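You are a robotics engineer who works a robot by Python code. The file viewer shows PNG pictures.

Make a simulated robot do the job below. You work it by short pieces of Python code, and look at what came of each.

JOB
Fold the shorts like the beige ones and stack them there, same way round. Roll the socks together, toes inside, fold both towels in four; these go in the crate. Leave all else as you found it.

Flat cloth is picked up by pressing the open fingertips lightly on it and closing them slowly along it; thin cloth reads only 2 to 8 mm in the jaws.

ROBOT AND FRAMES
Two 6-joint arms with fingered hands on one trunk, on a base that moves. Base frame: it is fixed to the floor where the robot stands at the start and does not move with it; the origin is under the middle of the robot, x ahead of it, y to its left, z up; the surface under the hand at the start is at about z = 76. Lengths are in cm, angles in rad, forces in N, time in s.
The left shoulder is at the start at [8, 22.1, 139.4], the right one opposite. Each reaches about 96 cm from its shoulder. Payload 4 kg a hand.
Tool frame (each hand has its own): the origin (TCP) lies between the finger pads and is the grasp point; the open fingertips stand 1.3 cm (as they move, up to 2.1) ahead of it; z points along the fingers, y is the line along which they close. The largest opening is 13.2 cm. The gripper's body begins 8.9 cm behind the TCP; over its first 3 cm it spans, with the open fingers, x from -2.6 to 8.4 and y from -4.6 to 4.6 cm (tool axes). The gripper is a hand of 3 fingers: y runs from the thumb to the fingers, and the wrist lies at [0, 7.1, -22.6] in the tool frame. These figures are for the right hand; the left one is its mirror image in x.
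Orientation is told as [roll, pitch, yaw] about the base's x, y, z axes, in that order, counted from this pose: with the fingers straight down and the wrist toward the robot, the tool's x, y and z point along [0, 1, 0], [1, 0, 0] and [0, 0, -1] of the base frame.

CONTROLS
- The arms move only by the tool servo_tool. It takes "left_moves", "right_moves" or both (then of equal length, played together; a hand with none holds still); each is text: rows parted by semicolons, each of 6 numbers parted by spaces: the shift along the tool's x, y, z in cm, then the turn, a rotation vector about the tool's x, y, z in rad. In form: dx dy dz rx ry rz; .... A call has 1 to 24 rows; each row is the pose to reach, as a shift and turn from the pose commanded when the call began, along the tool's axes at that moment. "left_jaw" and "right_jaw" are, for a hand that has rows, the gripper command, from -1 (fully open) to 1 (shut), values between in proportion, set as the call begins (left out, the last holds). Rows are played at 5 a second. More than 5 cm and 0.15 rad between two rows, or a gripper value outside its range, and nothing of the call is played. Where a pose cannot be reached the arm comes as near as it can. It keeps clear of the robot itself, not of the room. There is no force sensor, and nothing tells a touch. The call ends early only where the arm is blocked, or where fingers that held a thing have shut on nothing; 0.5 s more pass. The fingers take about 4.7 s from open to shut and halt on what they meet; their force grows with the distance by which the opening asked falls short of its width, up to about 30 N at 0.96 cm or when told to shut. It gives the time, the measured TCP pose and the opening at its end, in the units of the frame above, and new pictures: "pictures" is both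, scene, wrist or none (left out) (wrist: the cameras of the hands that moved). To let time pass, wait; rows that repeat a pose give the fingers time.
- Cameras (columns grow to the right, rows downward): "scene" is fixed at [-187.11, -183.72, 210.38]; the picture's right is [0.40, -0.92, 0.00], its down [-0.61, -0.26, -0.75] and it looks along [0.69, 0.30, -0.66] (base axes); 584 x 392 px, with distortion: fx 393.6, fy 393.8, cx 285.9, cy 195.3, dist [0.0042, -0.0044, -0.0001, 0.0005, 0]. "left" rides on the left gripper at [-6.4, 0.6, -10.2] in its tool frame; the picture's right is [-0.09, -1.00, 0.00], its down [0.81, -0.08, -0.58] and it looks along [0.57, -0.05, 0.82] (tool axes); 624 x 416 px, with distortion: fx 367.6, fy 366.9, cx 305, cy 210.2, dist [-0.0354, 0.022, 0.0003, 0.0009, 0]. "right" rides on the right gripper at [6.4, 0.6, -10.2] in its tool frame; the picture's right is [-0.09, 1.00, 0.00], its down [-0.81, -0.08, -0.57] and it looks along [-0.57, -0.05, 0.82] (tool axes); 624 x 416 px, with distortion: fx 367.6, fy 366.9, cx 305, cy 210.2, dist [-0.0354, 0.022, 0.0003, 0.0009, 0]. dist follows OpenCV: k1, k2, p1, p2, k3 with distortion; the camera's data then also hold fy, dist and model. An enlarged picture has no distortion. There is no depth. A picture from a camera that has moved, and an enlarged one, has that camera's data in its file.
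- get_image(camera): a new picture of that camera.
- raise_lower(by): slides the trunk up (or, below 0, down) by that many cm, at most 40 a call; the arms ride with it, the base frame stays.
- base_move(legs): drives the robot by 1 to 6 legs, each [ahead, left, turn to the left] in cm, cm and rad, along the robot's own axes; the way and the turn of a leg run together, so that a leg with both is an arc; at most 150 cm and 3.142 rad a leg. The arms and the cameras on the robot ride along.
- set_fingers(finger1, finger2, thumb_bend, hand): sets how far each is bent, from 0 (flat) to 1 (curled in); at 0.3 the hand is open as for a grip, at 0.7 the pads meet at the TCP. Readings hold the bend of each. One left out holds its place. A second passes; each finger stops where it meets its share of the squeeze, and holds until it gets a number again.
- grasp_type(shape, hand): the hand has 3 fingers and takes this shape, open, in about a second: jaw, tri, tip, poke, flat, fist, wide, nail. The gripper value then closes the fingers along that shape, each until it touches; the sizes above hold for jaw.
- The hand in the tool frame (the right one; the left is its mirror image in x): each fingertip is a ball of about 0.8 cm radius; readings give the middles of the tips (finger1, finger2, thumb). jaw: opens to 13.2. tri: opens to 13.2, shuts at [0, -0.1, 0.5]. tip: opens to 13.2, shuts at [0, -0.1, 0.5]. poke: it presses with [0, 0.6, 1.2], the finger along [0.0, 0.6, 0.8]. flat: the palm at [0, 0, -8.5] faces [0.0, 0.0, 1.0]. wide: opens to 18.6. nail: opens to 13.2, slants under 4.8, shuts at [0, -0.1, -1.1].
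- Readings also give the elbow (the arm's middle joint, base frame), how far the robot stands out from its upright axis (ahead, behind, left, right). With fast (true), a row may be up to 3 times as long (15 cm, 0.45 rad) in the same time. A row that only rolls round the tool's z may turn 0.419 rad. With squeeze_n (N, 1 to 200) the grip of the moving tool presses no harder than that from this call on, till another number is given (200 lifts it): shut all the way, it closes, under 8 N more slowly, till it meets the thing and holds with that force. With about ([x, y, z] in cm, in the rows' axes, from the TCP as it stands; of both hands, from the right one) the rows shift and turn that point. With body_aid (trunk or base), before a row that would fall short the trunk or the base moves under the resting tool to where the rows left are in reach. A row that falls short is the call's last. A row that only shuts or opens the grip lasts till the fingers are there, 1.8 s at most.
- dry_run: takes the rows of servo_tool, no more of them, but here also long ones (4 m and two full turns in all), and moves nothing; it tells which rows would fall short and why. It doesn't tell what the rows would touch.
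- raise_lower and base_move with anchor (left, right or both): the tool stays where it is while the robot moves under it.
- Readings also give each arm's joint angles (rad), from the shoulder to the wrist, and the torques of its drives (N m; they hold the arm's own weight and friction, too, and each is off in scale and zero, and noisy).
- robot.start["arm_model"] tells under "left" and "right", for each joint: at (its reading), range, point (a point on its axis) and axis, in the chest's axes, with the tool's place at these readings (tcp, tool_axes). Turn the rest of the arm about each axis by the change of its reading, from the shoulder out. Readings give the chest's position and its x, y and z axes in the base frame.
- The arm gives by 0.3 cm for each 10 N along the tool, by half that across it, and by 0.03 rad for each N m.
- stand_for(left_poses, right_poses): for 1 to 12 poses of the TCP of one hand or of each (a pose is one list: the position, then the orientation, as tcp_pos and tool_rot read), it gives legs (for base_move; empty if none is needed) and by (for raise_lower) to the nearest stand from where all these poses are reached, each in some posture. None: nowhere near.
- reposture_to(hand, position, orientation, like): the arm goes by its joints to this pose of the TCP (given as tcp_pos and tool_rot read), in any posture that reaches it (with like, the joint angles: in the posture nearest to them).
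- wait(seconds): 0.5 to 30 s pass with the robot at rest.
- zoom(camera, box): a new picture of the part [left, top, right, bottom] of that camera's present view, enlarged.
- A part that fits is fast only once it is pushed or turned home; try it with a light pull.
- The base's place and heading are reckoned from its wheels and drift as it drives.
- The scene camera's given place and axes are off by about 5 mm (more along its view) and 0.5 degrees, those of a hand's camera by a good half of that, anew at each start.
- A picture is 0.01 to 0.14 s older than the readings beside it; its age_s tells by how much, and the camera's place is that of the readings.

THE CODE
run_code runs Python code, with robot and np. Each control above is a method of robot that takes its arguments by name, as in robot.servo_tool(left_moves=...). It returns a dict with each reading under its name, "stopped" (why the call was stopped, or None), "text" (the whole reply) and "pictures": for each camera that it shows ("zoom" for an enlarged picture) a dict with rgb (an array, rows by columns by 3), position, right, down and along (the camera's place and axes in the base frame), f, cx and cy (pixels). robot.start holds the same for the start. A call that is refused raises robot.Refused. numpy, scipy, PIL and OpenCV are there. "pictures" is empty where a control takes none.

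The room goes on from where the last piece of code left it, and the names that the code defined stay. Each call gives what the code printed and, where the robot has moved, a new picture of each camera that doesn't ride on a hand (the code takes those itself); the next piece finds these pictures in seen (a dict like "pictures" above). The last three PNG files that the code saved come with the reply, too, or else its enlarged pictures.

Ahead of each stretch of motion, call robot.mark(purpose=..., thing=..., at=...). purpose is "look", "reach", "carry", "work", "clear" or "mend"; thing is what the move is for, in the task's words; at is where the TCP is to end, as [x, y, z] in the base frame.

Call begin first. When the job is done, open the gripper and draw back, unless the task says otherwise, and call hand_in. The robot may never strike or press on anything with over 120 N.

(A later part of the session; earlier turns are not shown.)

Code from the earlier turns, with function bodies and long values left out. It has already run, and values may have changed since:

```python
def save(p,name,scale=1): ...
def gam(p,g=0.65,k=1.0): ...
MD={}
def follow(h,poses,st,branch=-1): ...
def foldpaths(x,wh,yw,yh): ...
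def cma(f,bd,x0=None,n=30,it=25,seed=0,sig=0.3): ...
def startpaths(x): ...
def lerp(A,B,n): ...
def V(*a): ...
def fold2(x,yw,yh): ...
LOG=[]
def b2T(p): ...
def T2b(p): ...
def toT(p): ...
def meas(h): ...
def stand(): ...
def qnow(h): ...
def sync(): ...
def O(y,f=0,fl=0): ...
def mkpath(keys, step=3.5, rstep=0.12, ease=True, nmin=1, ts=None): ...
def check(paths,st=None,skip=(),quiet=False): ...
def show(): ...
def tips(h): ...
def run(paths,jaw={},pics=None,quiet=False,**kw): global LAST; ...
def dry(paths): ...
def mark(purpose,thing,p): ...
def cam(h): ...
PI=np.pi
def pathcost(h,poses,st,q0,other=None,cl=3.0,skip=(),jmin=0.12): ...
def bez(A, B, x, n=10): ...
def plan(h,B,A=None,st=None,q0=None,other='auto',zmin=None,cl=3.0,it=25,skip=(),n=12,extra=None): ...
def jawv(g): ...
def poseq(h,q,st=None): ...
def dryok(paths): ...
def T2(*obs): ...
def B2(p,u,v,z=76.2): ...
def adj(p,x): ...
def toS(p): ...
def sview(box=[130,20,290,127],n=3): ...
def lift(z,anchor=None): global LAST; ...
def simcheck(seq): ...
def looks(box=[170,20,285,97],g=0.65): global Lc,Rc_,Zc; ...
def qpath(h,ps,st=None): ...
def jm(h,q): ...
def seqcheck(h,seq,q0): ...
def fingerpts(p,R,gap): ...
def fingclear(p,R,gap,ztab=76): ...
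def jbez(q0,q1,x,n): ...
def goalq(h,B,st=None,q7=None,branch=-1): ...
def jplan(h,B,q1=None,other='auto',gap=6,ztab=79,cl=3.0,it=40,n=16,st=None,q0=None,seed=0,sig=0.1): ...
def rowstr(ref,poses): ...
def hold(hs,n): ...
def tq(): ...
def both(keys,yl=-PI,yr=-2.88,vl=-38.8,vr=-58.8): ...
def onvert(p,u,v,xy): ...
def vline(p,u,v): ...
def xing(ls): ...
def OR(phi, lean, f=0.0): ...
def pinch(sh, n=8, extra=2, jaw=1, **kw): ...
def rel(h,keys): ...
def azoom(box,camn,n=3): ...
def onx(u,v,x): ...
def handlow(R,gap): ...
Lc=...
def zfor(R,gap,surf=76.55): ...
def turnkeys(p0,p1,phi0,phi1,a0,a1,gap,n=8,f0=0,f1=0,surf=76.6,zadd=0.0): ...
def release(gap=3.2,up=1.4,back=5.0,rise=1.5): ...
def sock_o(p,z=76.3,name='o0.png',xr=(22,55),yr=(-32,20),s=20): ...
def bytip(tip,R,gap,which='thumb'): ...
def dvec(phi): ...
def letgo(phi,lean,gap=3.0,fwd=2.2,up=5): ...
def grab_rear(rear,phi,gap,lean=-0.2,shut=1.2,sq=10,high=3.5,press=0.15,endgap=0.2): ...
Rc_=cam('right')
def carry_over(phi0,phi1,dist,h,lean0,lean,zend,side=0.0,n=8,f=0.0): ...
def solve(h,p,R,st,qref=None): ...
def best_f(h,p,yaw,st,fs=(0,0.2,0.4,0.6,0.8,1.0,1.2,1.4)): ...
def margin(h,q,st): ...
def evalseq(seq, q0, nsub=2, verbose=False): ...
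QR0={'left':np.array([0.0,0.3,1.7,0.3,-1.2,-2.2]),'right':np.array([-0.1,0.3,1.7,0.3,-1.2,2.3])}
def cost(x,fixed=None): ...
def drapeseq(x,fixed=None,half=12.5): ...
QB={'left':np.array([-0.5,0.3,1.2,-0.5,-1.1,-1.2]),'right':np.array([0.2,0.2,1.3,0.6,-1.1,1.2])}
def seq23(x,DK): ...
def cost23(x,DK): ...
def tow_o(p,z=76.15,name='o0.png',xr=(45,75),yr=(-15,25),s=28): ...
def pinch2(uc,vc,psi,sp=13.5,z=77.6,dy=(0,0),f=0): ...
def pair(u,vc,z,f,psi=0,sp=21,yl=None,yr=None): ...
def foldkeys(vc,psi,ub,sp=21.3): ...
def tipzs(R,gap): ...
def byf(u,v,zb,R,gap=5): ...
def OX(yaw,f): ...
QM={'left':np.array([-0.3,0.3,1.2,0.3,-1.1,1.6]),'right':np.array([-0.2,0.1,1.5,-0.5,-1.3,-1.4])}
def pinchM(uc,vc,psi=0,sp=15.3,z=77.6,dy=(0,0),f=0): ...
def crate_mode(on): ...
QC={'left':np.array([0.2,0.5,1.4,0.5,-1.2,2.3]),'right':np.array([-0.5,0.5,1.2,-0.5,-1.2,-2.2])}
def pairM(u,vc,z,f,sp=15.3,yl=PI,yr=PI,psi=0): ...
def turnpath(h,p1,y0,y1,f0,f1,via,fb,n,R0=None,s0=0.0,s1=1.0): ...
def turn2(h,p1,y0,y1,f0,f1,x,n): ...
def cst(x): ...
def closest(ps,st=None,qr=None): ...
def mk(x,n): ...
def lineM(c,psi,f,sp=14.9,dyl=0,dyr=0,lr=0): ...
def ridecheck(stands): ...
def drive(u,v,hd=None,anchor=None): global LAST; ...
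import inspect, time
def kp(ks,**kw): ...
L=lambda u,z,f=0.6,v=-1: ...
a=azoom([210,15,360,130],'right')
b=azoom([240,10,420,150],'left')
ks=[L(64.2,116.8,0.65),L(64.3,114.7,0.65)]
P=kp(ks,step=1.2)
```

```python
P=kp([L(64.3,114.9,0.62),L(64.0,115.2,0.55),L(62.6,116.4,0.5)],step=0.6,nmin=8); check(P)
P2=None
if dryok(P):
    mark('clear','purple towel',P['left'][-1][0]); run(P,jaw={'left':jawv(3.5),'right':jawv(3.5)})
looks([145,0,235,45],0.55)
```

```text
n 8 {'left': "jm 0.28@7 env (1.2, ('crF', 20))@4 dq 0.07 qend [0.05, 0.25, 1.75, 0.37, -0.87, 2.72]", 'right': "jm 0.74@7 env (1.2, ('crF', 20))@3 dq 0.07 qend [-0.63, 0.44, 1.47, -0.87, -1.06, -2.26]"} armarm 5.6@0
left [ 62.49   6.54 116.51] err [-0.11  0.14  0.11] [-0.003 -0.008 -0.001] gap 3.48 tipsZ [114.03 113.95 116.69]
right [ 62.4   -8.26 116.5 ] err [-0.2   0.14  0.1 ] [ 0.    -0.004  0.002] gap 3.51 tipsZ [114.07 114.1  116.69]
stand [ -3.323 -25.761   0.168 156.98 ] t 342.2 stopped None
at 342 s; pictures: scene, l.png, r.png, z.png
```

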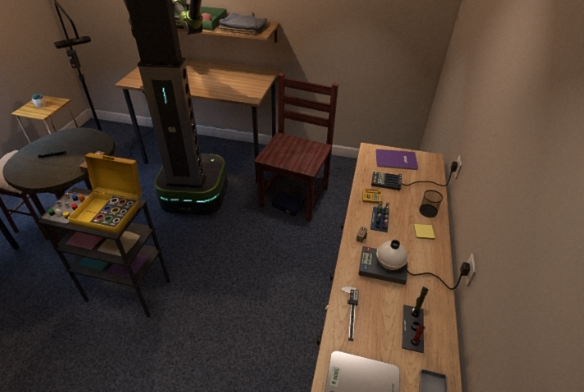

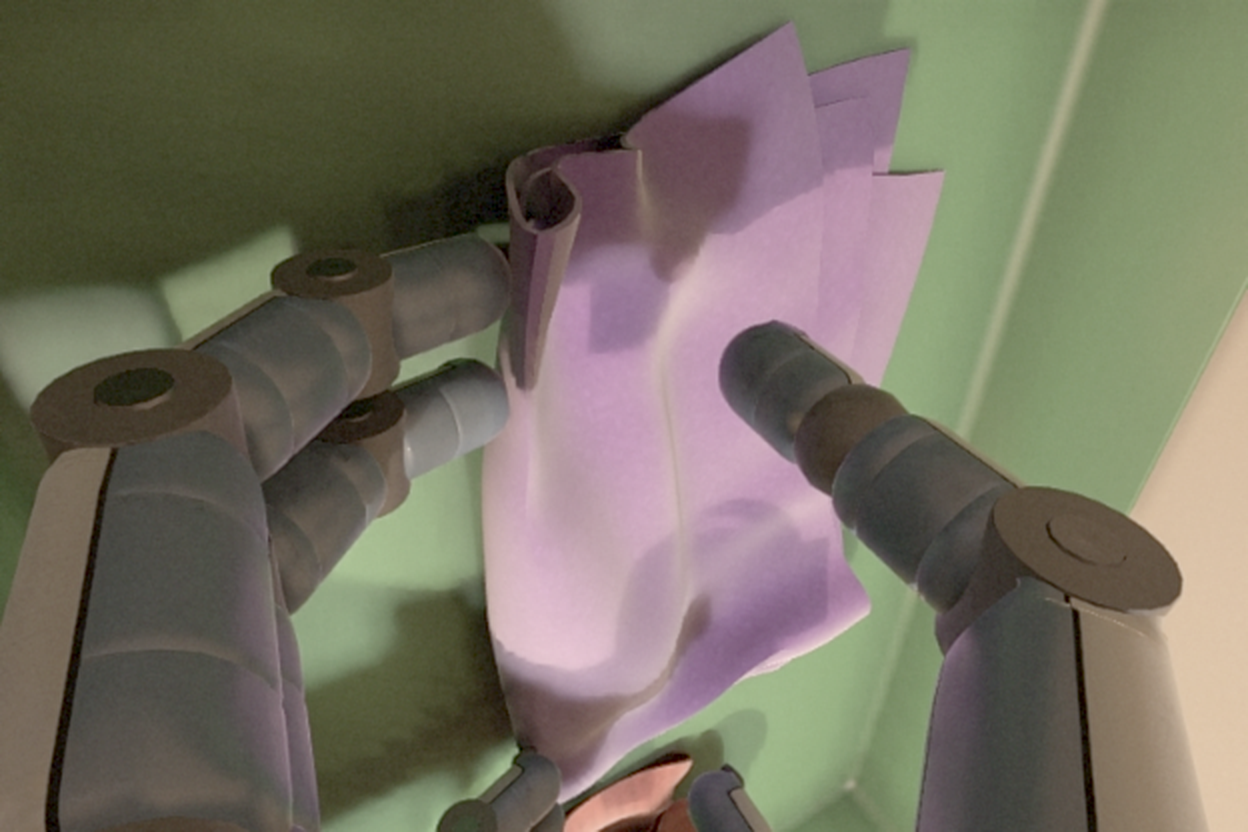

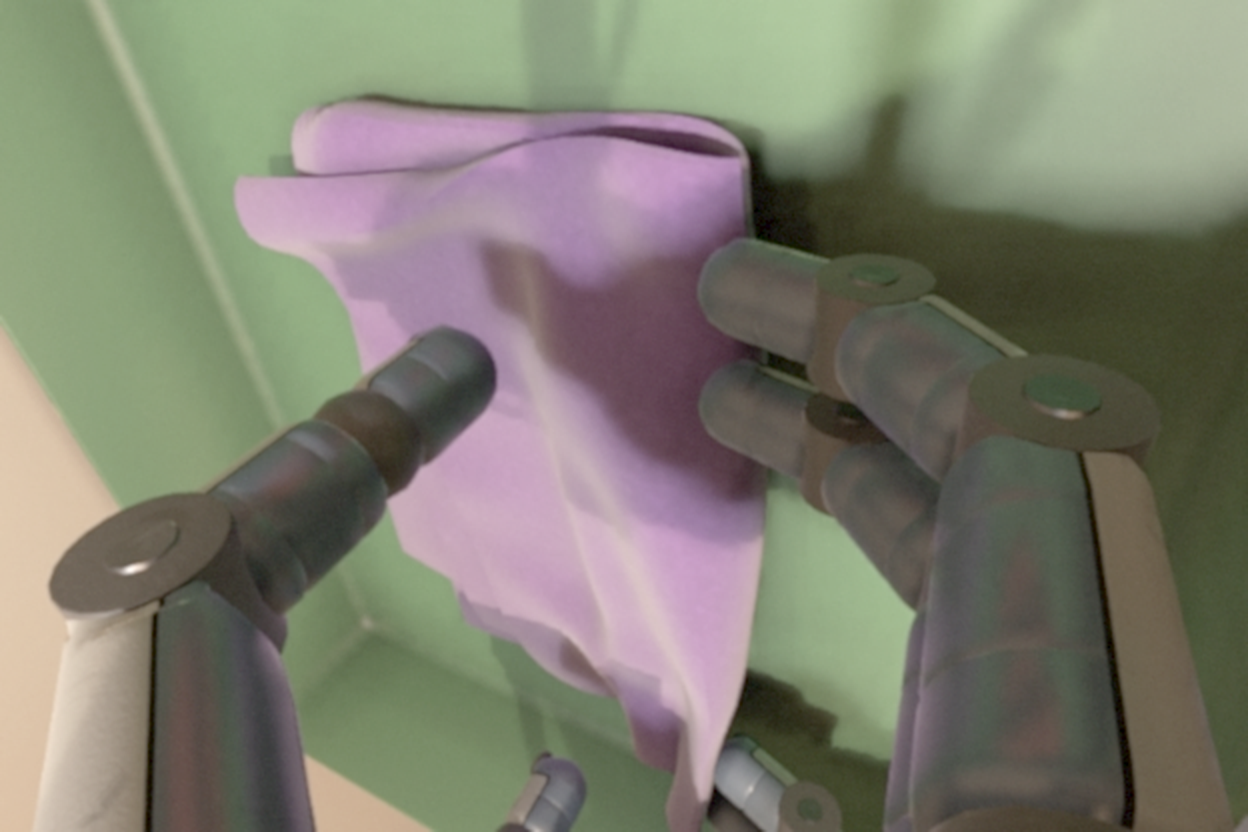

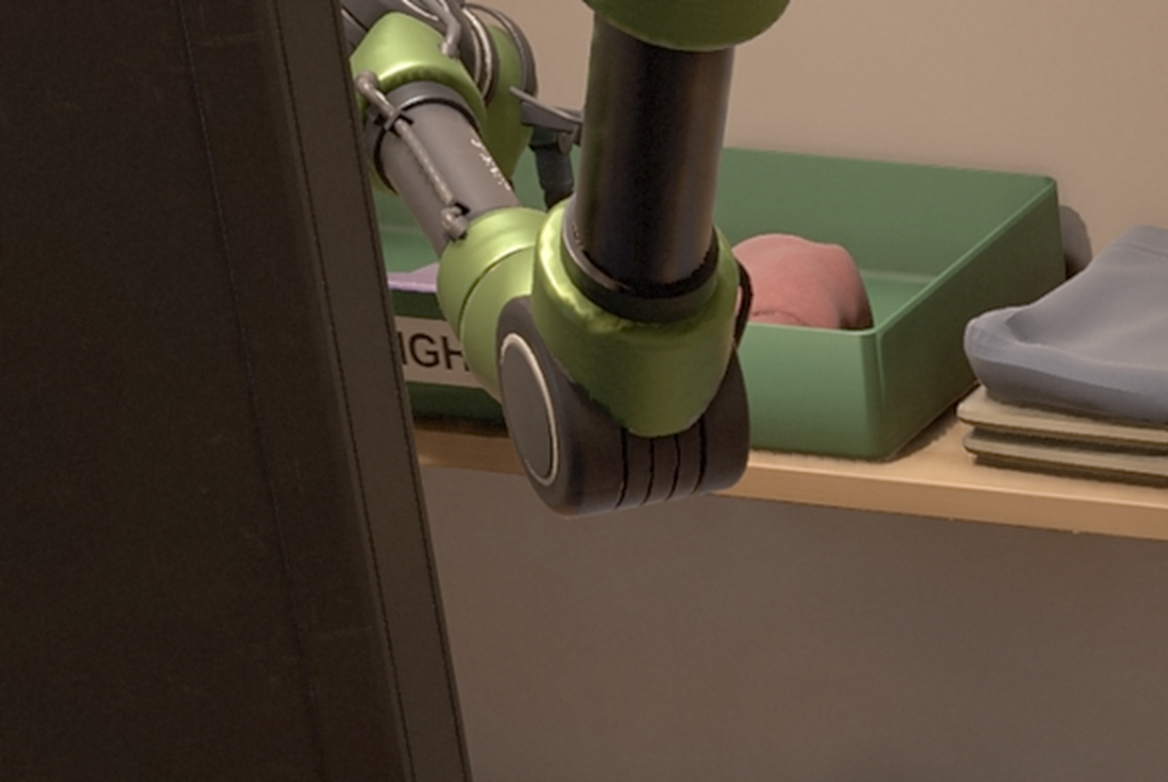

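```python
show()
P=kp([L(61.3,119.0,0.48),L(60.5,123.5,0.5)],step=1.5); check(P)
if dryok(P):
    mark('clear','purple towel',P['left'][-1][0]); run(P)
looks([145,0,235,45],0.55)
```

```text
left [ 62.49   6.54 116.51] err [-0.11  0.14  0.11] [-0.003 -0.008 -0.001] gap 3.48 tipsZ [114.03 113.95 116.69]
right [ 62.4   -8.26 116.5 ] err [-0.2   0.14  0.1 ] [ 0.    -0.004  0.002] gap 3.51 tipsZ [114.07 114.1  116.69]
stand [ -3.323 -25.761   0.168 156.98 ] t 342.2 stopped None
n 5 {'left': "jm 0.20@4 env (1.8, ('crF', 20))@0 dq 0.06 qend [0.06, 0.28, 1.94, 0.33, -1.07, 2.8]", 'right': "jm 0.59@4 env (1.7, ('crF', 20))@0 dq 0.04 qend [-0.65, 0.47, 1.65, -0.82, -1.21, -2.41]"} armarm 5.6@0
left [ 60.38   6.6  123.58] err [-0.12  0.2   0.08] [-0.002 -0.003  0.001] gap 3.48 tipsZ [121.11 121.03 123.75]
right [ 60.31  -8.28 123.56] err [-0.19  0.12  0.06] [-0.002 -0.003  0.003] gap 3.51 tipsZ [121.13 121.16 123.75]
stand [ -3.321 -25.752   0.168 156.98 ] t 343.9 stopped None
at 344 s; pictures: scene, l.png, r.png, z.png
```

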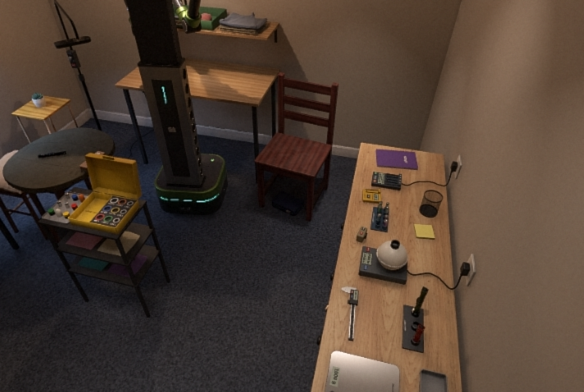

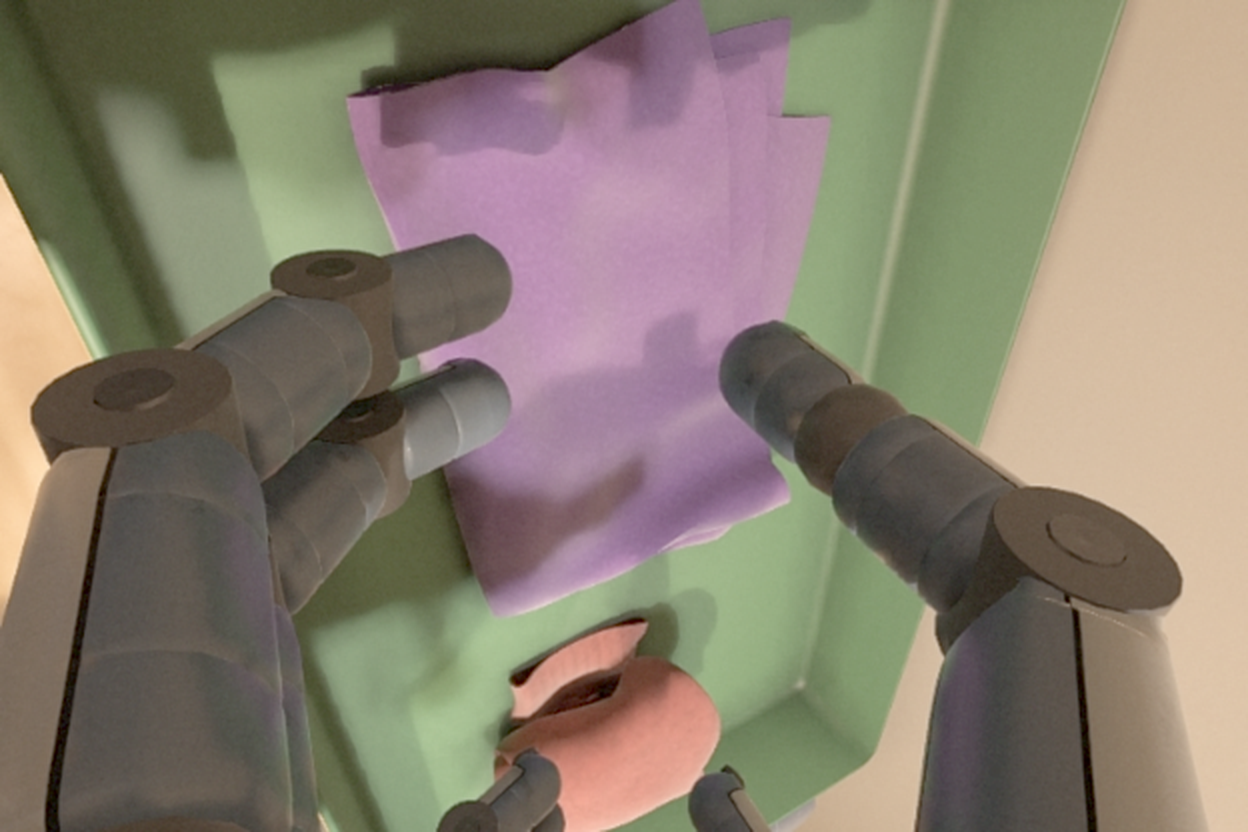

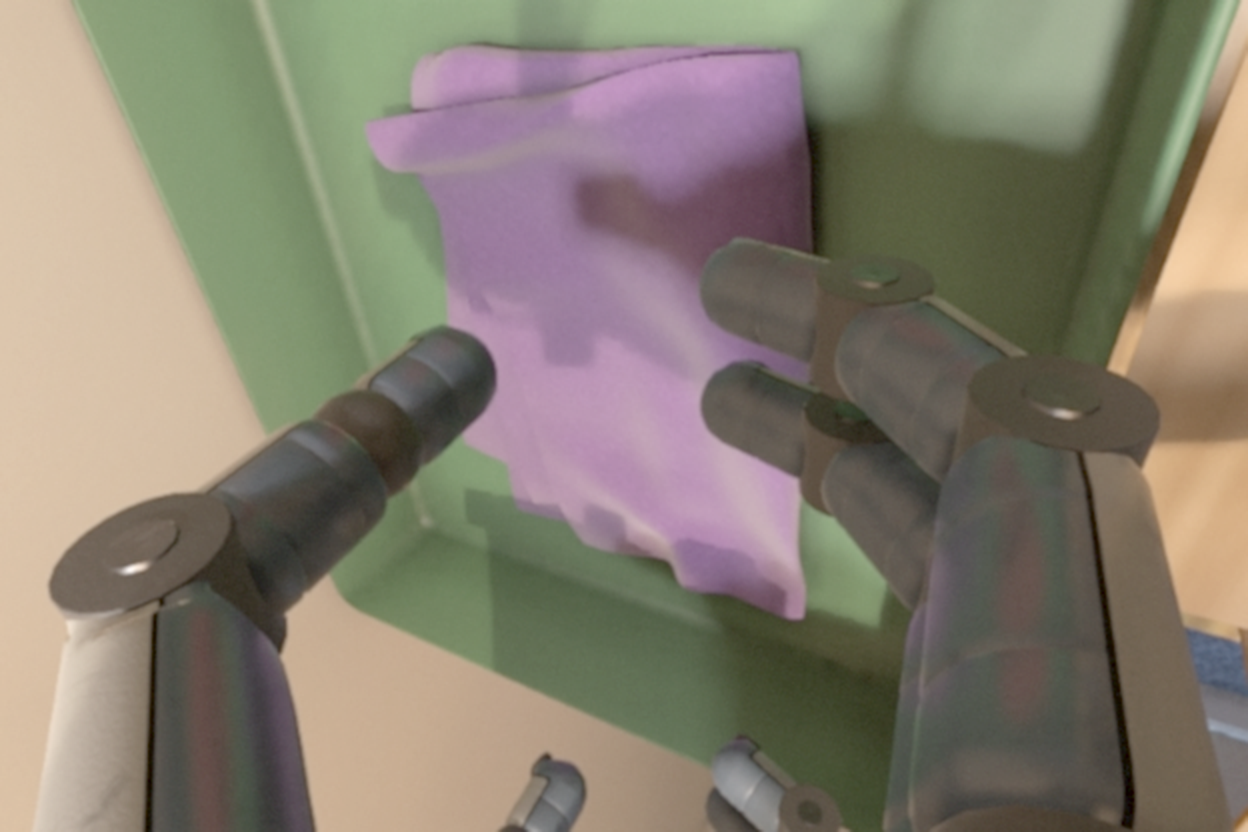

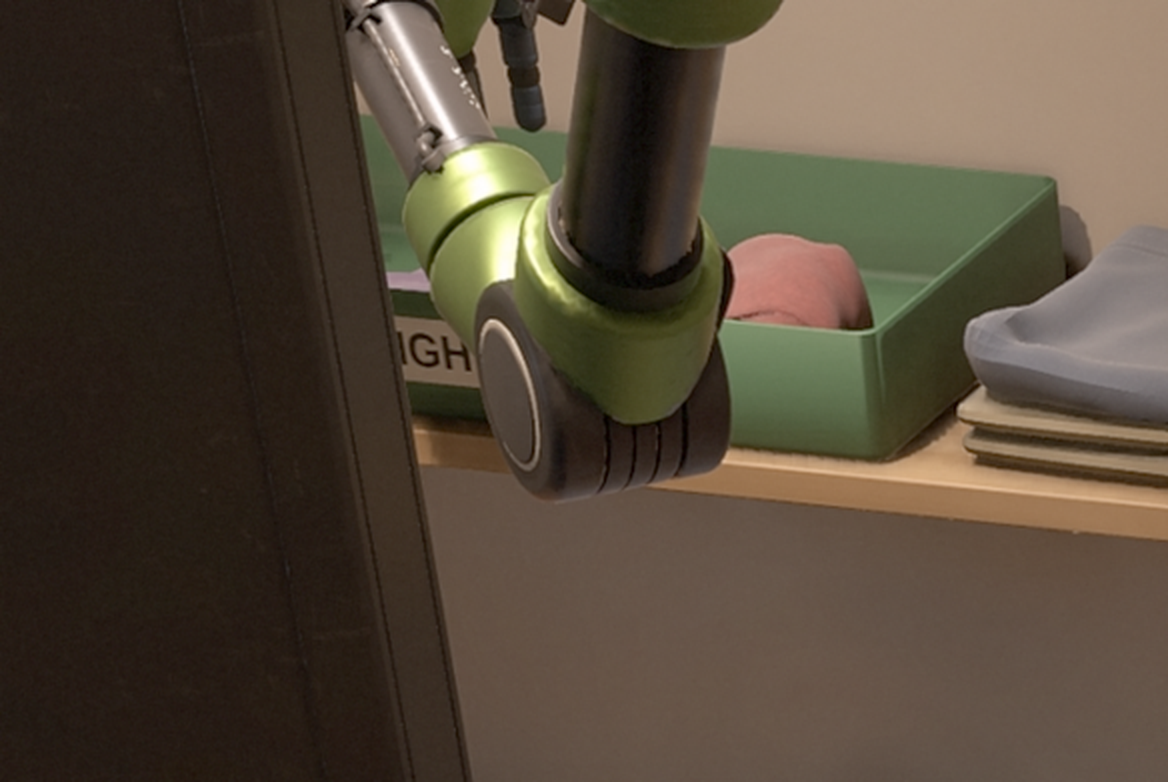

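```python
for n,(p,u,v,z) in {'fold L':(Lc,348,98,112.6),'fold R':(Lc,497,615,112.4),'top corner':(Lc,698,-4,112.4),'bottom corner':(Lc,790,20,111.7),'2nd':(Lc,757,52,111.9),'3rd':(Lc,830,118,111.9),'far R':(Lc,790,500,113),'R fold':(Rc_,797,52,112.3),'R far top':(Rc_,367,125,113),'R far bot':(Rc_,420,60,112.3),'R foldL':(Rc_,803,618,112.6)}.items():
    print(n,np.round(B2(p,u,v,z),1))
print(np.round(T2((Lc,348,98),(Rc_,803,618))[0] if isinstance(T2((Lc,348,98),(Rc_,803,618)),tuple) else T2((Lc,348,98),(Rc_,803,618)),1))
print(T2((Lc,497,615),(Rc_,797,52)), T2((Lc,790,500),(Rc_,367,125)))
tow_o(Lc,112.2,'o0.png',(52,84),(-30,16),20); tow_o(Rc_,112.2,'o1.png',(52,84),(-30,16),20)
PUR1=(Lc,Rc_)
```

```text
fold L [ 59.1   9.4 112.6]
fold R [ 60.6 -10.9 112.4]
top corner [ 69.5  10.9 112.4]
bottom corner [ 73.7   9.9 111.7]
2nd [ 72.3   9.1 111.9]
3rd [ 75.8   6.6 111.9]
far R [ 75.6 -10.8 113. ]
R fold [ 60.8 -11.4 112.3]
R far top [ 75.7  -9.3 113. ]
R far bot [ 73.2 -11.3 112.3]
R foldL [ 59.3   9.  112.6]
[ 59.2   9.3 112.3]
(array([ 60.78, -11.36, 112.07]), [0.06, 0.06]) (array([ 74.58,  -9.62, 114.01]), [0.01, 0.01])
at 344 s; pictures: o0.png, o1.png
```

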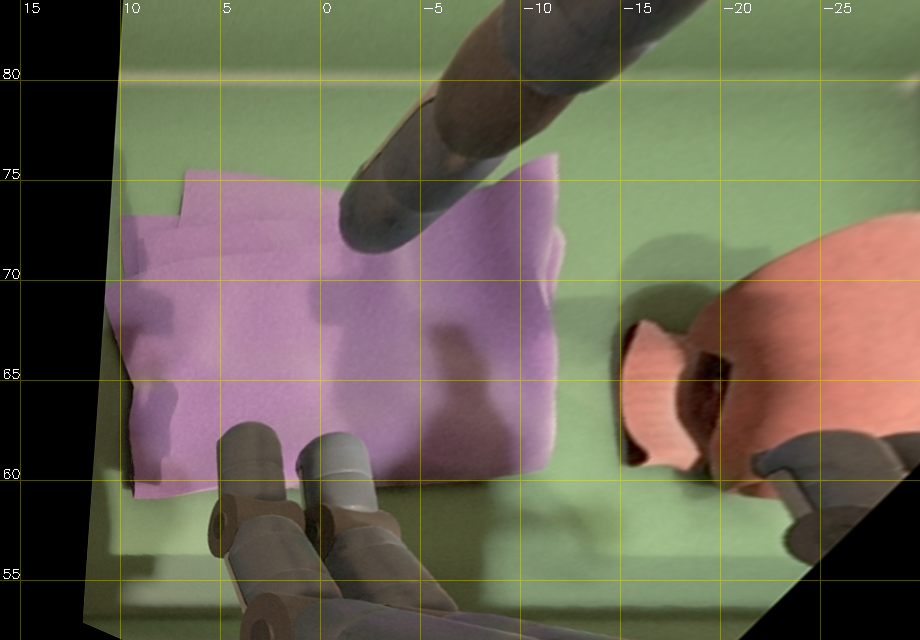

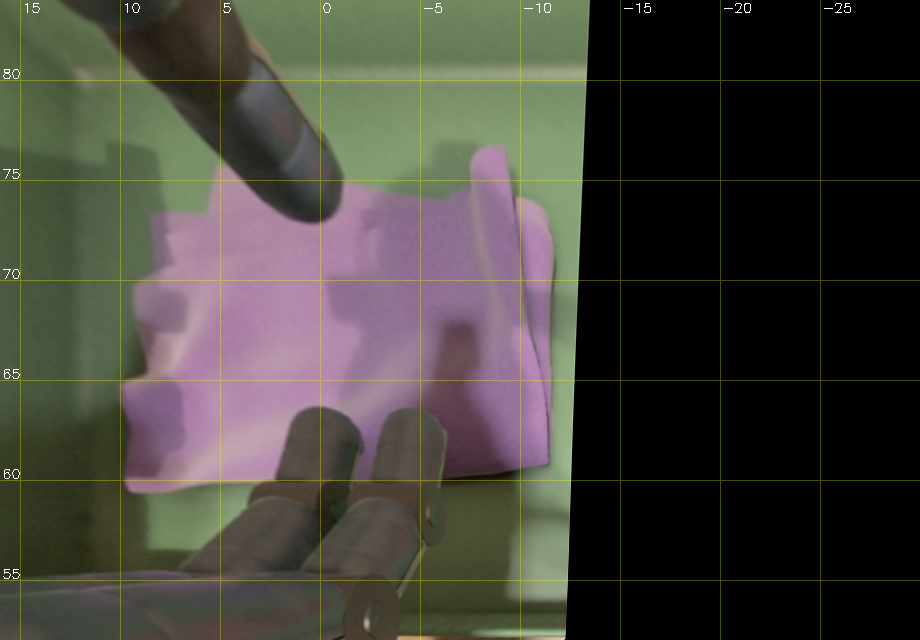

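```python
a=azoom([165,0,425,90],'left'); save(gam(a,0.6),'a.png',2)
b=azoom([225,220,415,325],'right'); save(gam(b,0.6),'b.png',2)
print(T2((Lc,550,70),(Rc_,672,565)), T2((Lc,550,70),(Rc_,682,585)), T2((Lc,698,-4),(Rc_,583,543)),T2((Lc,490,68),(Rc_,682,585)))
```

```text
(array([ 65.15,   9.24, 111.82]), [0.2, 0.2]) (array([ 64.54,   9.41, 112.64]), [0.02, 0.02]) (array([ 70.52,  10.71, 111.05]), [0.06, 0.06]) (array([ 63.79,   9.48, 112.36]), [0.79, 0.79])
at 344 s; pictures: a.png, b.png
```

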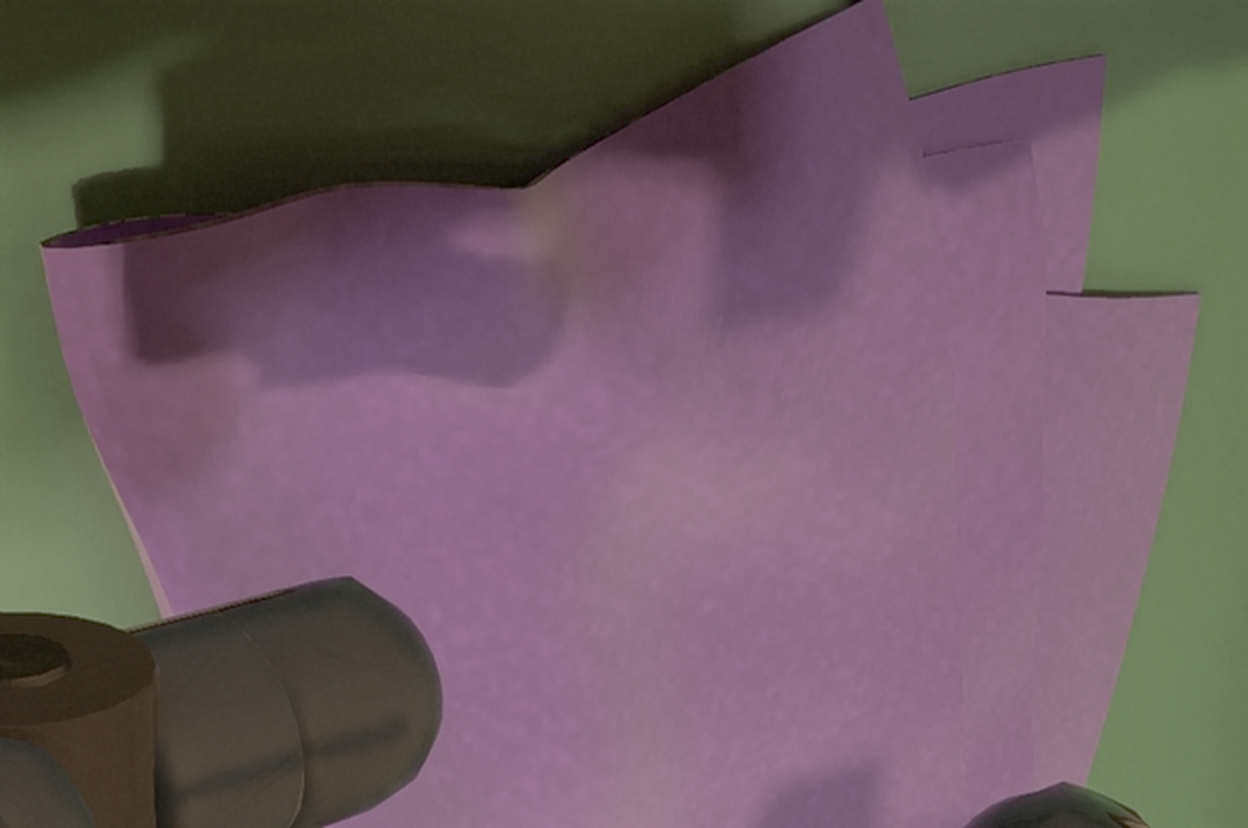

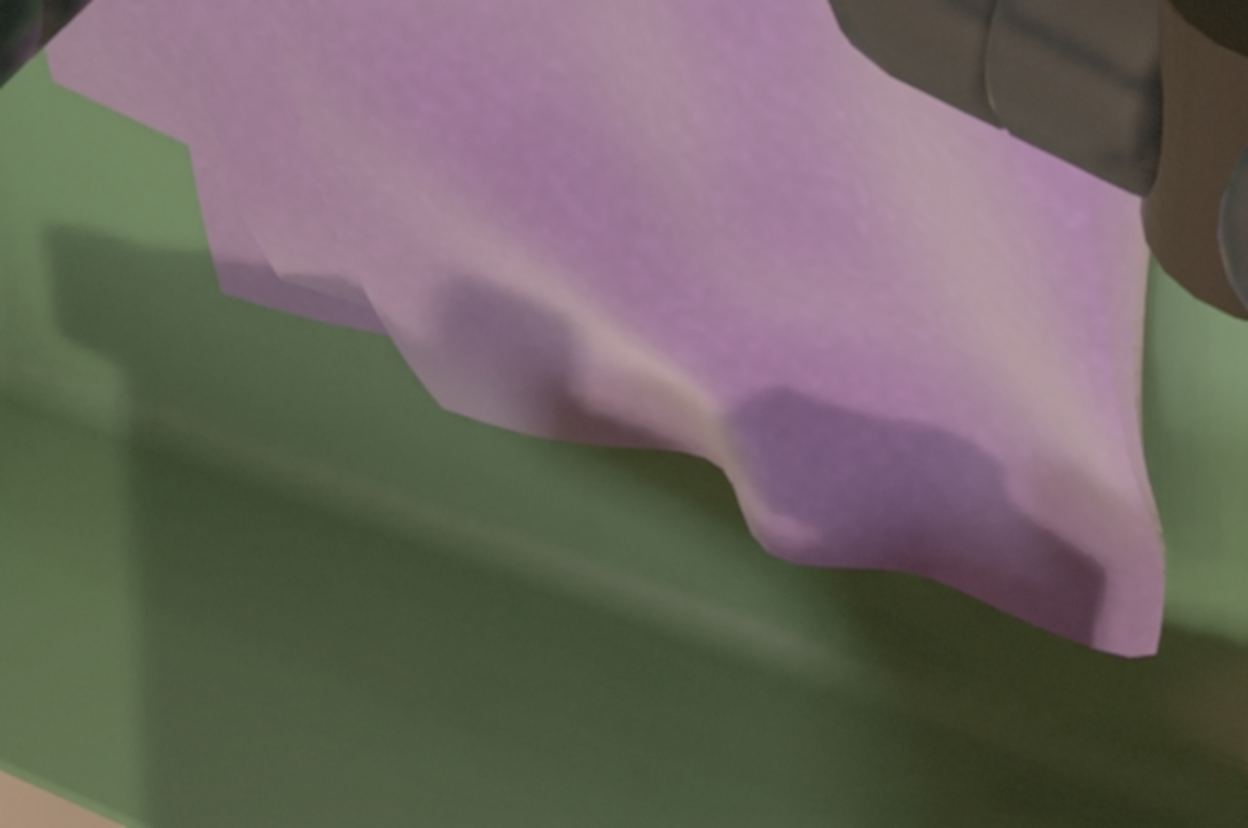

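```python
crate_mode(False)
print(QM,QC,QR0,QB)
print({h:np.round(qnow(h),2) for h in('left','right')})
print({h:[j['range'] for j in robot.start['arm_model'][h]['joints']] if 'joints' in robot.start['arm_model'][h] else robot.start['arm_model'][h].keys() for h in('left','right')})
Z=sview([110,45,200,100]); save(gam(Z),'z.png',2)
```

```text
{'left': array([-0.3,  0.3,  1.2,  0.3, -1.1,  1.6]), 'right': array([-0.2,  0.1,  1.5, -0.5, -1.3, -1.4])} {'left': array([ 0.2,  0.5,  1.4,  0.5, -1.2,  2.3]), 'right': array([-0.5,  0.5,  1.2, -0.5, -1.2, -2.2])} {'left': array([ 0. ,  0.3,  1.7,  0.3, -1.2, -2.2]), 'right': array([-0.1,  0.3,  1.7,  0.3, -1.2,  2.3])} {'left': array([-0.5,  0.3,  1.2, -0.5, -1.1, -1.2]), 'right': array([ 0.2,  0.2,  1.3,  0.6, -1.1,  1.2])}
{'left': array([ 0.07,  0.28,  1.96,  0.34, -1.08,  2.8 ]), 'right': array([-0.66,  0.47,  1.66, -0.82, -1.22, -2.41])}
{'left': dict_keys(['at', 'range', 'point', 'axis', 'slides', 'tcp', 'tool_axes']), 'right': dict_keys(['at', 'range', 'point', 'axis', 'slides', 'tcp', 'tool_axes'])}
at 344 s; pictures: z.png
```

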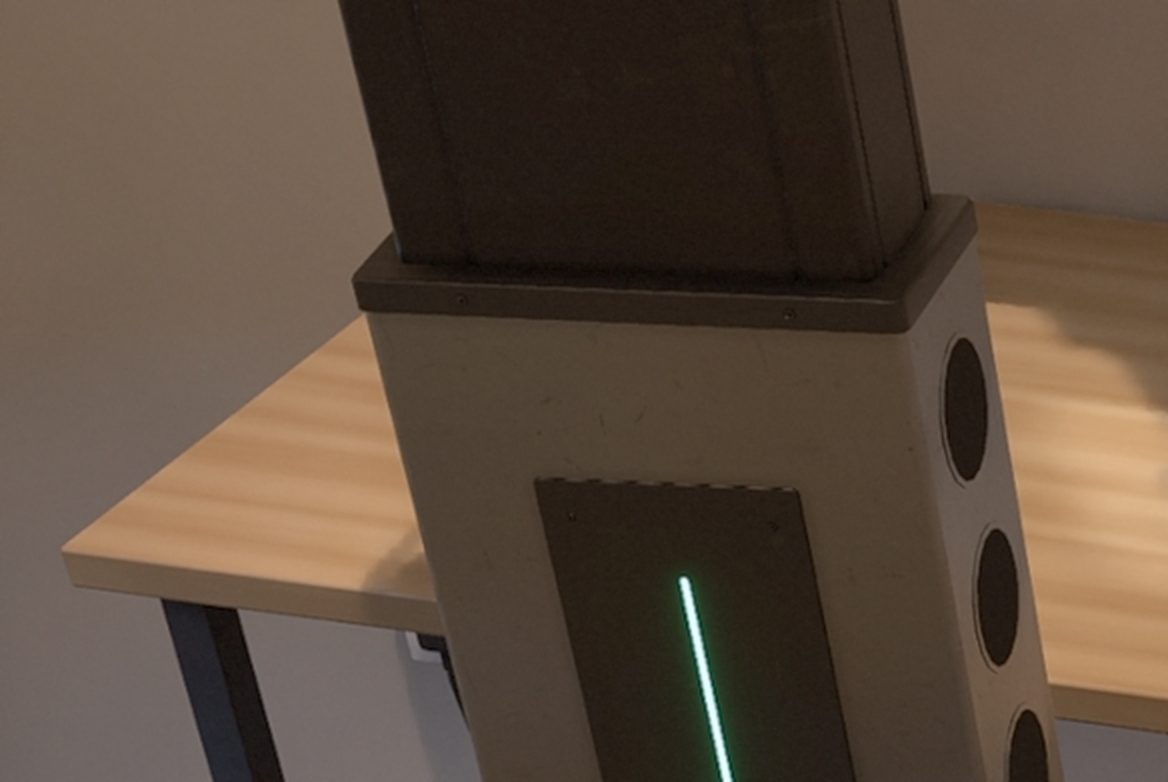

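```python
print(MD['left']['rng'],MD['right']['rng'])
def pr(c,psi,f,sp=22,dy=(0,0),fl=0):
    n=V(-np.sin(psi),np.cos(psi),0); c=np.array(c,float)
    return {'left':(c+n*sp/2,O(PI+psi+dy[0],f,fl)),'right':(c-n*sp/2,O(PI+psi+dy[1],f,fl))}
Q0={h:qnow(h) for h in('left','right')}
t0=time.time(); res=[]
for ub in(-6,-2,2):
  for vb in(-26,-18,-8):
    for hd in(0.17,0.35,0.5,0.65):
      for z in(128,135,142):
        ps={'left':(V(59.8,35.3,77.4),O(PI,0.05)),'right':(V(59.8,17.8,77.4),O(PI,0.05))}
        w,tot,q=evalseq([((ub,vb,hd,z),ps)],QC,1); res.append((round(w,1),ub,vb,hd,z))
res.sort(reverse=True); print(res[:25],time.time()-t0)
```

```text
[[-1.867  1.867]
 [-1.152  2.164]
 [ 0.035  2.566]
 [-2.862  2.862]
 [-2.007  2.007]
 [-3.002  3.002]] [[-1.867  1.867]
 [-1.152  2.164]
 [ 0.035  2.566]
 [-2.862  2.862]
 [-2.007  2.007]
 [-3.002  3.002]]
[(4.2, 2, -8, 0.17, 135), (4.2, 2, -8, 0.17, 128), (4.2, 2, -18, 0.65, 128), (4.2, 2, -18, 0.5, 135), (4.2, 2, -18, 0.5, 128), (4.2, 2, -18, 0.35, 128), (4.2, -2, -18, 0.5, 128), (4.2, -2, -18, 0.35, 128), (3.7, 2, -8, 0.35, 142), (2.1, 2, -8, 0.5, 142), (1.9, -2, -8, 0.17, 135), (1.9, -2, -8, 0.17, 128), (1.7, -2, -8, 0.35, 142), (1.5, 2, -8, 0.35, 135), (1.5, 2, -8, 0.35, 128), (0.9, -6, -8, 0.17, 128), (0.8, 2, -8, 0.5, 135), (0.8, 2, -8, 0.5, 128), (0.5, -2, -8, 0.35, 135), (0.5, -2, -8, 0.35, 128), (0.1, 2, -8, 0.65, 135), (0.1, 2, -8, 0.65, 128), (-0.5, -2, -8, 0.5, 135), (-0.5, -2, -8, 0.5, 128), (-1.0, -6, -8, 0.35, 135)] 0.08247041702270508
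at 344 s; pictures: none, as the robot has not moved
```

```python
def drapekeys(uc,vc,ps_,f,sp=22,dy=(0,0),Lh=20.5):
    d=V(np.cos(ps_),np.sin(ps_),0); c=V(uc,vc,0); e=c-Lh/2*d; F=c+Lh/2*d; Z=V(0,0,1)
    pts=[e-3*d+115*Z,e+4*d+111.5*Z,e+12*d+103.5*Z,F+0.5*d+93.5*Z,F-8*d+90.5*Z,F-14.5*d+83.5*Z,e+3.6*d+78*Z]
    return [pr(p,ps_,ff,sp,dy) for p,ff in zip(pts,f)]
def ontable(uc,vc,ps_):
    d=V(np.cos(ps_),np.sin(ps_)); n=V(-d[1],d[0]); P=np.array([V(uc,vc)+a*10.25*d+b*13.7*n for a in(-1,1) for b in(-1,1)])
    return min(P[:,0].min()-22.3,38-P[:,1].max())
def cost(x,verbose=False):
    uc,vc,ps_,ub,vb,hd,z1,z2=x[:8]; f=[x[8],x[9],x[10],x[11],x[12],(x[12]+x[13])/2,x[13]]
    ks=drapekeys(uc,vc,ps_,f)
    zs=[z1,z1,z1,z1,z1,z1,z1]
    w,tot,q=evalseq([((ub,vb,hd,z),k) for z,k in zip(zs,ks)],QC,1,verbose)
    w2,t2,q2=evalseq([((ub,vb,hd,z2),pinchM(uc,vc,ps_+PI,15,77.5))],{'left':V(0.2,0.1,1.5,0.5,-1.3,1.4+1.5),'right':V(-0.3,0.3,1.2,-0.3,-1.1,-1.6)},1,verbose)
    if verbose: print(w,tot,w2,ontable(uc,vc,ps_))
    return tot+2*t2+2*max(0,3-w)+2*max(0,2-ontable(uc,vc,ps_))
bd=[(33,48),(-15,24),(-0.8,0.8),(-8,2),(-35,-6),(-0.1,0.7),(135,158.5),(130,158)]+[(-0.2,1.0)]*5+[(-0.3,0.15)]
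for seed in range(3):
    t0=time.time(); o=cma(cost,bd,n=36,it=40,seed=seed); print(round(o[0],1),np.round(o[1],2).tolist(),round(time.time()-t0))
cost(o[1],True)
```

```text
50.6 [39.71, 7.79, -0.31, -7.72, -34.77, 0.53, 140.63, 130.38, 0.97, 0.82, 0.5, 0.75, 0.27, -0.01] 16
32.0 [43.29, 8.39, 0.02, -0.18, -35.0, 0.7, 136.44, 158.0, 0.91, 0.68, 0.78, 0.88, 0.44, -0.17] 14
49.1 [42.09, 6.22, -0.38, -7.78, -34.31, 0.53, 135.76, 130.12, 0.99, 0.87, 0.99, 0.85, 0.24, -0.01] 16
[ 34.  21. 115.] 3.5 {'left': (0.53, (3.9, ('lampC', 14)), [0.5, 0.3, 2.0, 1.4, -1.3, 2.0]), 'right': (0.18, (14.7, ('lampA', 14)), [-1.2, 0.5, 1.6, -1.8, -1.8, -1.9]), 'aa': 4.0}
[ 40.  19. 112.] 4.6 {'left': (0.63, (10.0, ('lampC', 14)), [0.3, 0.3, 1.9, 1.2, -1.2, 2.1]), 'right': (0.23, (19.9, ('shelf', 21)), [-1.0, 0.5, 1.7, -1.7, -1.8, -1.9]), 'aa': 5.8}
[ 48.  16. 104.] 4.0 {'left': (0.9, (4.1, ('shelf', 21)), [0.1, 0.3, 1.7, 1.4, -0.9, 1.7]), 'right': (0.38, (12.2, ('shelf', 21)), [-0.9, 0.3, 1.7, -1.7, -1.6, -1.7]), 'aa': 4.0}
[56. 13. 94.] 4.5 {'left': (1.22, (4.5, ('shelf', 18)), [-0.0, 0.4, 1.3, 1.4, -0.8, 1.5]), 'right': (0.54, (8.5, ('shelf', 21)), [-0.7, 0.2, 1.5, -1.5, -1.5, -1.5]), 'aa': 5.7}
[48. 16. 90.] 5.2 {'left': (0.8, (5.2, ('shelf', 17)), [0.0, 0.5, 1.3, 0.7, -1.2, 2.1]), 'right': (0.27, (11.1, ('shelf', 18)), [-0.7, 0.4, 1.6, -0.9, -1.7, -1.8]), 'aa': 5.4}
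[42. 18. 84.] 3.9 {'left': (0.76, (12.9, ('shelf', 16)), [0.1, 0.5, 1.2, 0.7, -1.2, 2.1]), 'right': (0.27, (14.8, ('table', 18)), [-0.8, 0.4, 1.4, -0.8, -1.7, -1.6]), 'aa': 3.9}
[40. 19. 78.] 4.0 {'left': (0.8, (9.4, ('table', 18)), [0.1, 0.5, 1.0, 0.6, -1.2, 2.0]), 'right': (0.34, (9.4, ('table', 18)), [-0.8, 0.4, 1.2, -0.7, -1.7, -1.5]), 'aa': 4.0}
[35.  9. 78.] -20.3 {'left': (-1.01, (8.9, ('table', 18)), [-0.2, 0.2, 1.6, -0.5, -1.4, 4.0]), 'right': (-0.49, (5.6, ('shelf', 14)), [-0.4, 0.6, 1.0, 0.2, -1.0, -3.5]), 'aa': 5.8}
3.5119540885137956 0.5666157389394195 -20.286306438571913 5.227161327345968
at 344 s; pictures: none, as the robot has not moved
```

```python
import re
S=[]
for t in LOG:
    m=re.search(r'robot x, y, heading: \[(.*?)\]',t); c=re.search(r'chest position: \[(.*?)\]',t)
    if m and c:
        x=np.array([float(a) for a in m.group(1).split(',')]); z=float(c.group(1).split(',')[2]); p=b2T([x[0],x[1],0])
        s=(round(p[0]),round(p[1]),round(x[2]-0.15,1),round(z))
        if not S or max(abs(np.array(s)-S[-1])*[1,1,10,1])>2: S.append(s)
print([tuple(float(a) for a in s) for s in S])
def cost(x,verbose=False):
    uc,vc,ps_,ub,vb,hd,z1=x[:7]; f=[x[7],x[8],x[9],x[10],x[11],(x[11]+x[12])/2,x[12]]; u2,v2,h2,z2=x[13:17]
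    ks=drapekeys(uc,vc,ps_,f)
    w,tot,q=evalseq([((ub,vb,hd,z1),k) for k in ks],QC,1,verbose)
    w2,t2,q2=evalseq([((u2,v2,h2,z2),pinchM(uc,vc,ps_,15,77.5))],QM,1,verbose)
    if verbose: print(w,tot,w2,ontable(uc,vc,ps_))
    D=abs(vb+16)+np.hypot(ub-u2,vb-v2)+abs(v2+26)+15*(abs(hd-h2))
    return tot+2*t2+2*max(0,3-w)+2*max(0,2.5-w2)+2*max(0,2-ontable(uc,vc,ps_))+0.1*D+0.5*sum(np.abs(f))
bd=[(35,46),(-25,20),(-0.3,0.9),(-9,0),(-52,-6),(-0.3,0.7),(135,158.5)]+[(-0.2,1.0)]*5+[(-0.3,0.15)]+[(-9,0),(-30,-6),(-0.5,0.3),(135,155)]
for seed in range(3):
    t0=time.time(); o=cma(cost,bd,n=44,it=55,seed=seed); print(round(o[0],1),np.round(o[1],2).tolist(),round(time.time()-t0))
cost(o[1],True)
```

```text
[(0.0, 0.0, -0.1, 139.0), (-1.0, -14.0, -0.2, 139.0), (-1.0, -14.0, -0.2, 129.0), (-1.0, -38.0, -0.1, 129.0), (-4.0, -38.0, -0.1, 129.0), (-4.0, -38.0, -0.1, 157.0), (-6.0, -8.0, -0.1, 157.0), (-6.0, -8.0, -0.1, 135.0), (-6.0, -8.0, -0.1, 156.0), (-6.0, -8.0, -0.1, 135.0), (-6.0, -8.0, -0.1, 145.0), (-6.0, -8.0, -0.1, 157.0), (-3.0, -26.0, 0.2, 157.0)]
5.8 [36.87, -10.66, -0.02, -9.0, -37.42, 0.35, 158.5, 0.2, 0.06, 0.08, 0.4, 0.41, -0.02, -4.24, -25.58, 0.29, 154.34] 26
7.3 [38.63, -14.02, 0.04, -6.79, -40.68, 0.36, 158.5, 0.06, 0.1, 0.22, 0.48, 0.09, 0.05, -0.11, -15.26, 0.3, 154.67] 26
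7.6 [37.22, -12.42, 0.11, -8.36, -42.31, 0.31, 158.15, -0.03, 0.11, 0.22, 0.44, 0.15, -0.16, -6.73, -14.18, 0.1, 155.0] 26
[ 23.  -3. 115.] 4.2 {'left': (0.22, (24.2, ('shelf', 21)), [0.2, -0.1, 2.3, 0.3, -1.6, 2.8]), 'right': (0.21, (21.9, ('shelf', 21)), [-0.9, 0.1, 2.1, -0.6, -1.8, -2.3]), 'aa': 12.4}
[ 30.  -2. 112.] 4.5 {'left': (0.22, (17.4, ('shelf', 21)), [0.2, -0.1, 2.2, 0.3, -1.3, 2.8]), 'right': (0.45, (15.1, ('shelf', 21)), [-0.8, 0.1, 1.9, -0.7, -1.6, -2.3]), 'aa': 12.5}
[ 38.  -1. 104.] 5.8 {'left': (0.29, (9.1, ('shelf', 21)), [0.2, -0.0, 1.8, 0.4, -0.9, 2.7]), 'right': (0.8, (6.6, ('shelf', 21)), [-0.7, 0.1, 1.6, -0.7, -1.2, -2.2]), 'aa': 12.7}
[47. -0. 94.] 4.1 {'left': (0.85, (6.0, ('shelf', 18)), [0.1, 0.1, 1.2, 0.9, -0.4, 2.2]), 'right': (0.98, (4.1, ('shelf', 18)), [-0.6, 0.3, 1.0, -1.2, -0.8, -1.7]), 'aa': 12.8}
[38. -1. 90.] 7.7 {'left': (0.44, (11.9, ('shelf', 18)), [0.1, 0.1, 1.4, 0.4, -0.6, 2.6]), 'right': (1.07, (9.8, ('shelf', 18)), [-0.7, 0.2, 1.2, -0.8, -0.9, -1.9]), 'aa': 12.8}
[32. -2. 84.] 7.3 {'left': (0.46, (14.9, ('table', 18)), [0.2, 0.0, 1.2, 0.4, -0.6, 2.5]), 'right': (0.94, (14.9, ('table', 18)), [-0.7, 0.2, 1.0, -0.7, -0.9, -1.8]), 'aa': 12.8}
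[29. -2. 78.] 6.6 {'left': (0.41, (9.3, ('table', 18)), [0.1, 0.1, 0.9, 0.3, -0.6, 2.6]), 'right': (0.55, (9.3, ('table', 18)), [-0.7, 0.4, 0.6, -0.7, -0.7, -1.8]), 'aa': 12.8}
[ 45. -12.  78.] 4.0 {'left': (0.2, (6.9, ('shelf', 14)), [-0.4, 0.6, 0.2, 1.0, -0.8, 1.3]), 'right': (0.39, (8.9, ('table', 18)), [-0.8, 0.2, 1.0, -0.5, -1.6, -0.7]), 'aa': 4.0}
4.1 0 3.9506560489818714 3.1948418729236856
at 344 s; pictures: none, as the robot has not moved
```

```python
def cost(x,verbose=False):
    uc,vc,ps_,ub,vb,hd,z1=x[:7]; f=[x[7],x[8],x[9],x[10],x[11],(x[11]+x[12])/2,x[12]]; z2,f2,dyl,dyr=x[13:17]
    ks=drapekeys(uc,vc,ps_,f)
    w,tot,q=evalseq([((ub,vb,hd,z1),k) for k in ks],QC,1,verbose)
    el=max(0,0.55-min(q['left'][2],q['right'][2]))
    w2,t2,q2=evalseq([((ub,vb,hd,z2),pinchM(uc,vc,ps_,15,77.5,(0,0),0))],QM,1,verbose)
    el+=max(0,0.5-min(q2['left'][2],q2['right'][2]))
    if verbose: print(w,tot,w2,ontable(uc,vc,ps_))
    D=np.hypot(ub-0,vb+15)+np.hypot(ub+3,vb+26)
    return tot+3*t2+2*max(0,3-w)+2*max(0,2.5-w2)+2*max(0,2.5-ontable(uc,vc,ps_))+0.08*D+0.5*sum(np.abs(f))+15*el+0.05*abs(z1-z2)
bd=[(35,46),(-25,20),(-0.3,0.9),(-9,2),(-45,-6),(-0.3,0.7),(135,158)]+[(-0.2,1.0)]*5+[(-0.3,0.15)]+[(135,158),(0,0.2),(-.3,.3),(-.3,.3)]
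R_=[]
for seed in range(4):
    t0=time.time(); o=cma(cost,bd,n=44,it=55,seed=seed); R_.append(o); print(round(o[0],1),np.round(o[1][:14],2).tolist(),round(time.time()-t0))
o=min(R_,key=lambda o:o[0]); cost(o[1],True)
```

```text
13.2 [36.83, -0.95, 0.07, -5.93, -25.01, 0.43, 158.0, 0.04, 0.33, 0.36, 0.47, 0.23, -0.19, 149.72] 25
12.9 [37.15, 2.35, 0.14, -4.61, -25.29, 0.48, 158.0, 0.03, 0.32, 0.47, 0.5, 0.21, -0.22, 149.24] 26
12.9 [37.84, 4.55, 0.18, -1.34, -23.72, 0.53, 158.0, 0.01, 0.34, 0.35, 0.51, 0.55, -0.05, 150.68] 26
14.1 [37.71, 8.24, 0.19, -1.6, -23.2, 0.59, 157.99, 0.21, 0.27, 0.42, 0.51, 0.45, 0.0, 148.13] 27
[ 23.  11. 115.] 3.1 {'left': (0.16, (12.2, ('lampA', 7)), [0.0, -0.2, 2.4, 0.2, -1.5, 2.8]), 'right': (0.15, (22.2, ('shelf', 21)), [-0.9, -0.1, 2.3, -0.7, -1.9, -2.2]), 'aa': 12.8}
[ 29.  12. 112.] 5.1 {'left': (0.26, (12.6, ('lampA', 8)), [0.0, -0.3, 2.2, 0.4, -1.0, 2.7]), 'right': (0.44, (16.3, ('shelf', 21)), [-0.9, -0.1, 2.1, -0.9, -1.6, -2.1]), 'aa': 12.6}
[ 37.  13. 104.] 7.7 {'left': (0.45, (11.1, ('shelf', 21)), [-0.0, -0.2, 1.8, 0.6, -0.6, 2.6]), 'right': (0.76, (8.0, ('shelf', 21)), [-0.8, -0.1, 1.8, -1.1, -1.2, -1.9]), 'aa': 12.8}
[46. 15. 94.] 4.0 {'left': (0.91, (6.9, ('shelf', 18)), [-0.1, 0.1, 1.3, 1.0, -0.3, 2.1]), 'right': (1.01, (4.6, ('shelf', 18)), [-0.6, 0.1, 1.3, -1.2, -0.9, -1.7]), 'aa': 12.8}
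[38. 14. 90.] 6.7 {'left': (0.39, (10.8, ('lampA', 6)), [-0.1, -0.0, 1.4, 0.4, -0.6, 2.6]), 'right': (0.87, (10.2, ('shelf', 18)), [-0.6, -0.0, 1.4, -0.9, -1.0, -1.9]), 'aa': 12.8}
[31. 13. 84.] 6.4 {'left': (0.32, (10.9, ('lampA', 6)), [-0.1, -0.0, 1.3, 0.3, -0.6, 2.7]), 'right': (0.88, (14.9, ('table', 18)), [-0.7, -0.0, 1.3, -0.7, -1.0, -1.8]), 'aa': 12.8}
[29. 12. 78.] 4.0 {'left': (0.2, (9.2, ('table', 18)), [-0.1, 0.1, 0.9, 0.1, -0.6, 2.8]), 'right': (0.96, (9.1, ('table', 18)), [-0.6, 0.1, 1.0, -0.5, -0.8, -1.9]), 'aa': 12.8}
[45.  3. 78.] 2.2 {'left': (0.22, (7.1, ('shelf', 14)), [-0.2, 0.7, 0.3, 0.8, -1.2, 1.1]), 'right': (0.32, (8.9, ('table', 18)), [-0.8, 0.6, 0.4, -0.3, -1.7, -0.4]), 'aa': 2.2}
3.073267605603607 0.9267323943963932 2.227443293038844 2.826352109210678
at 344 s; pictures: none, as the robot has not moved
```

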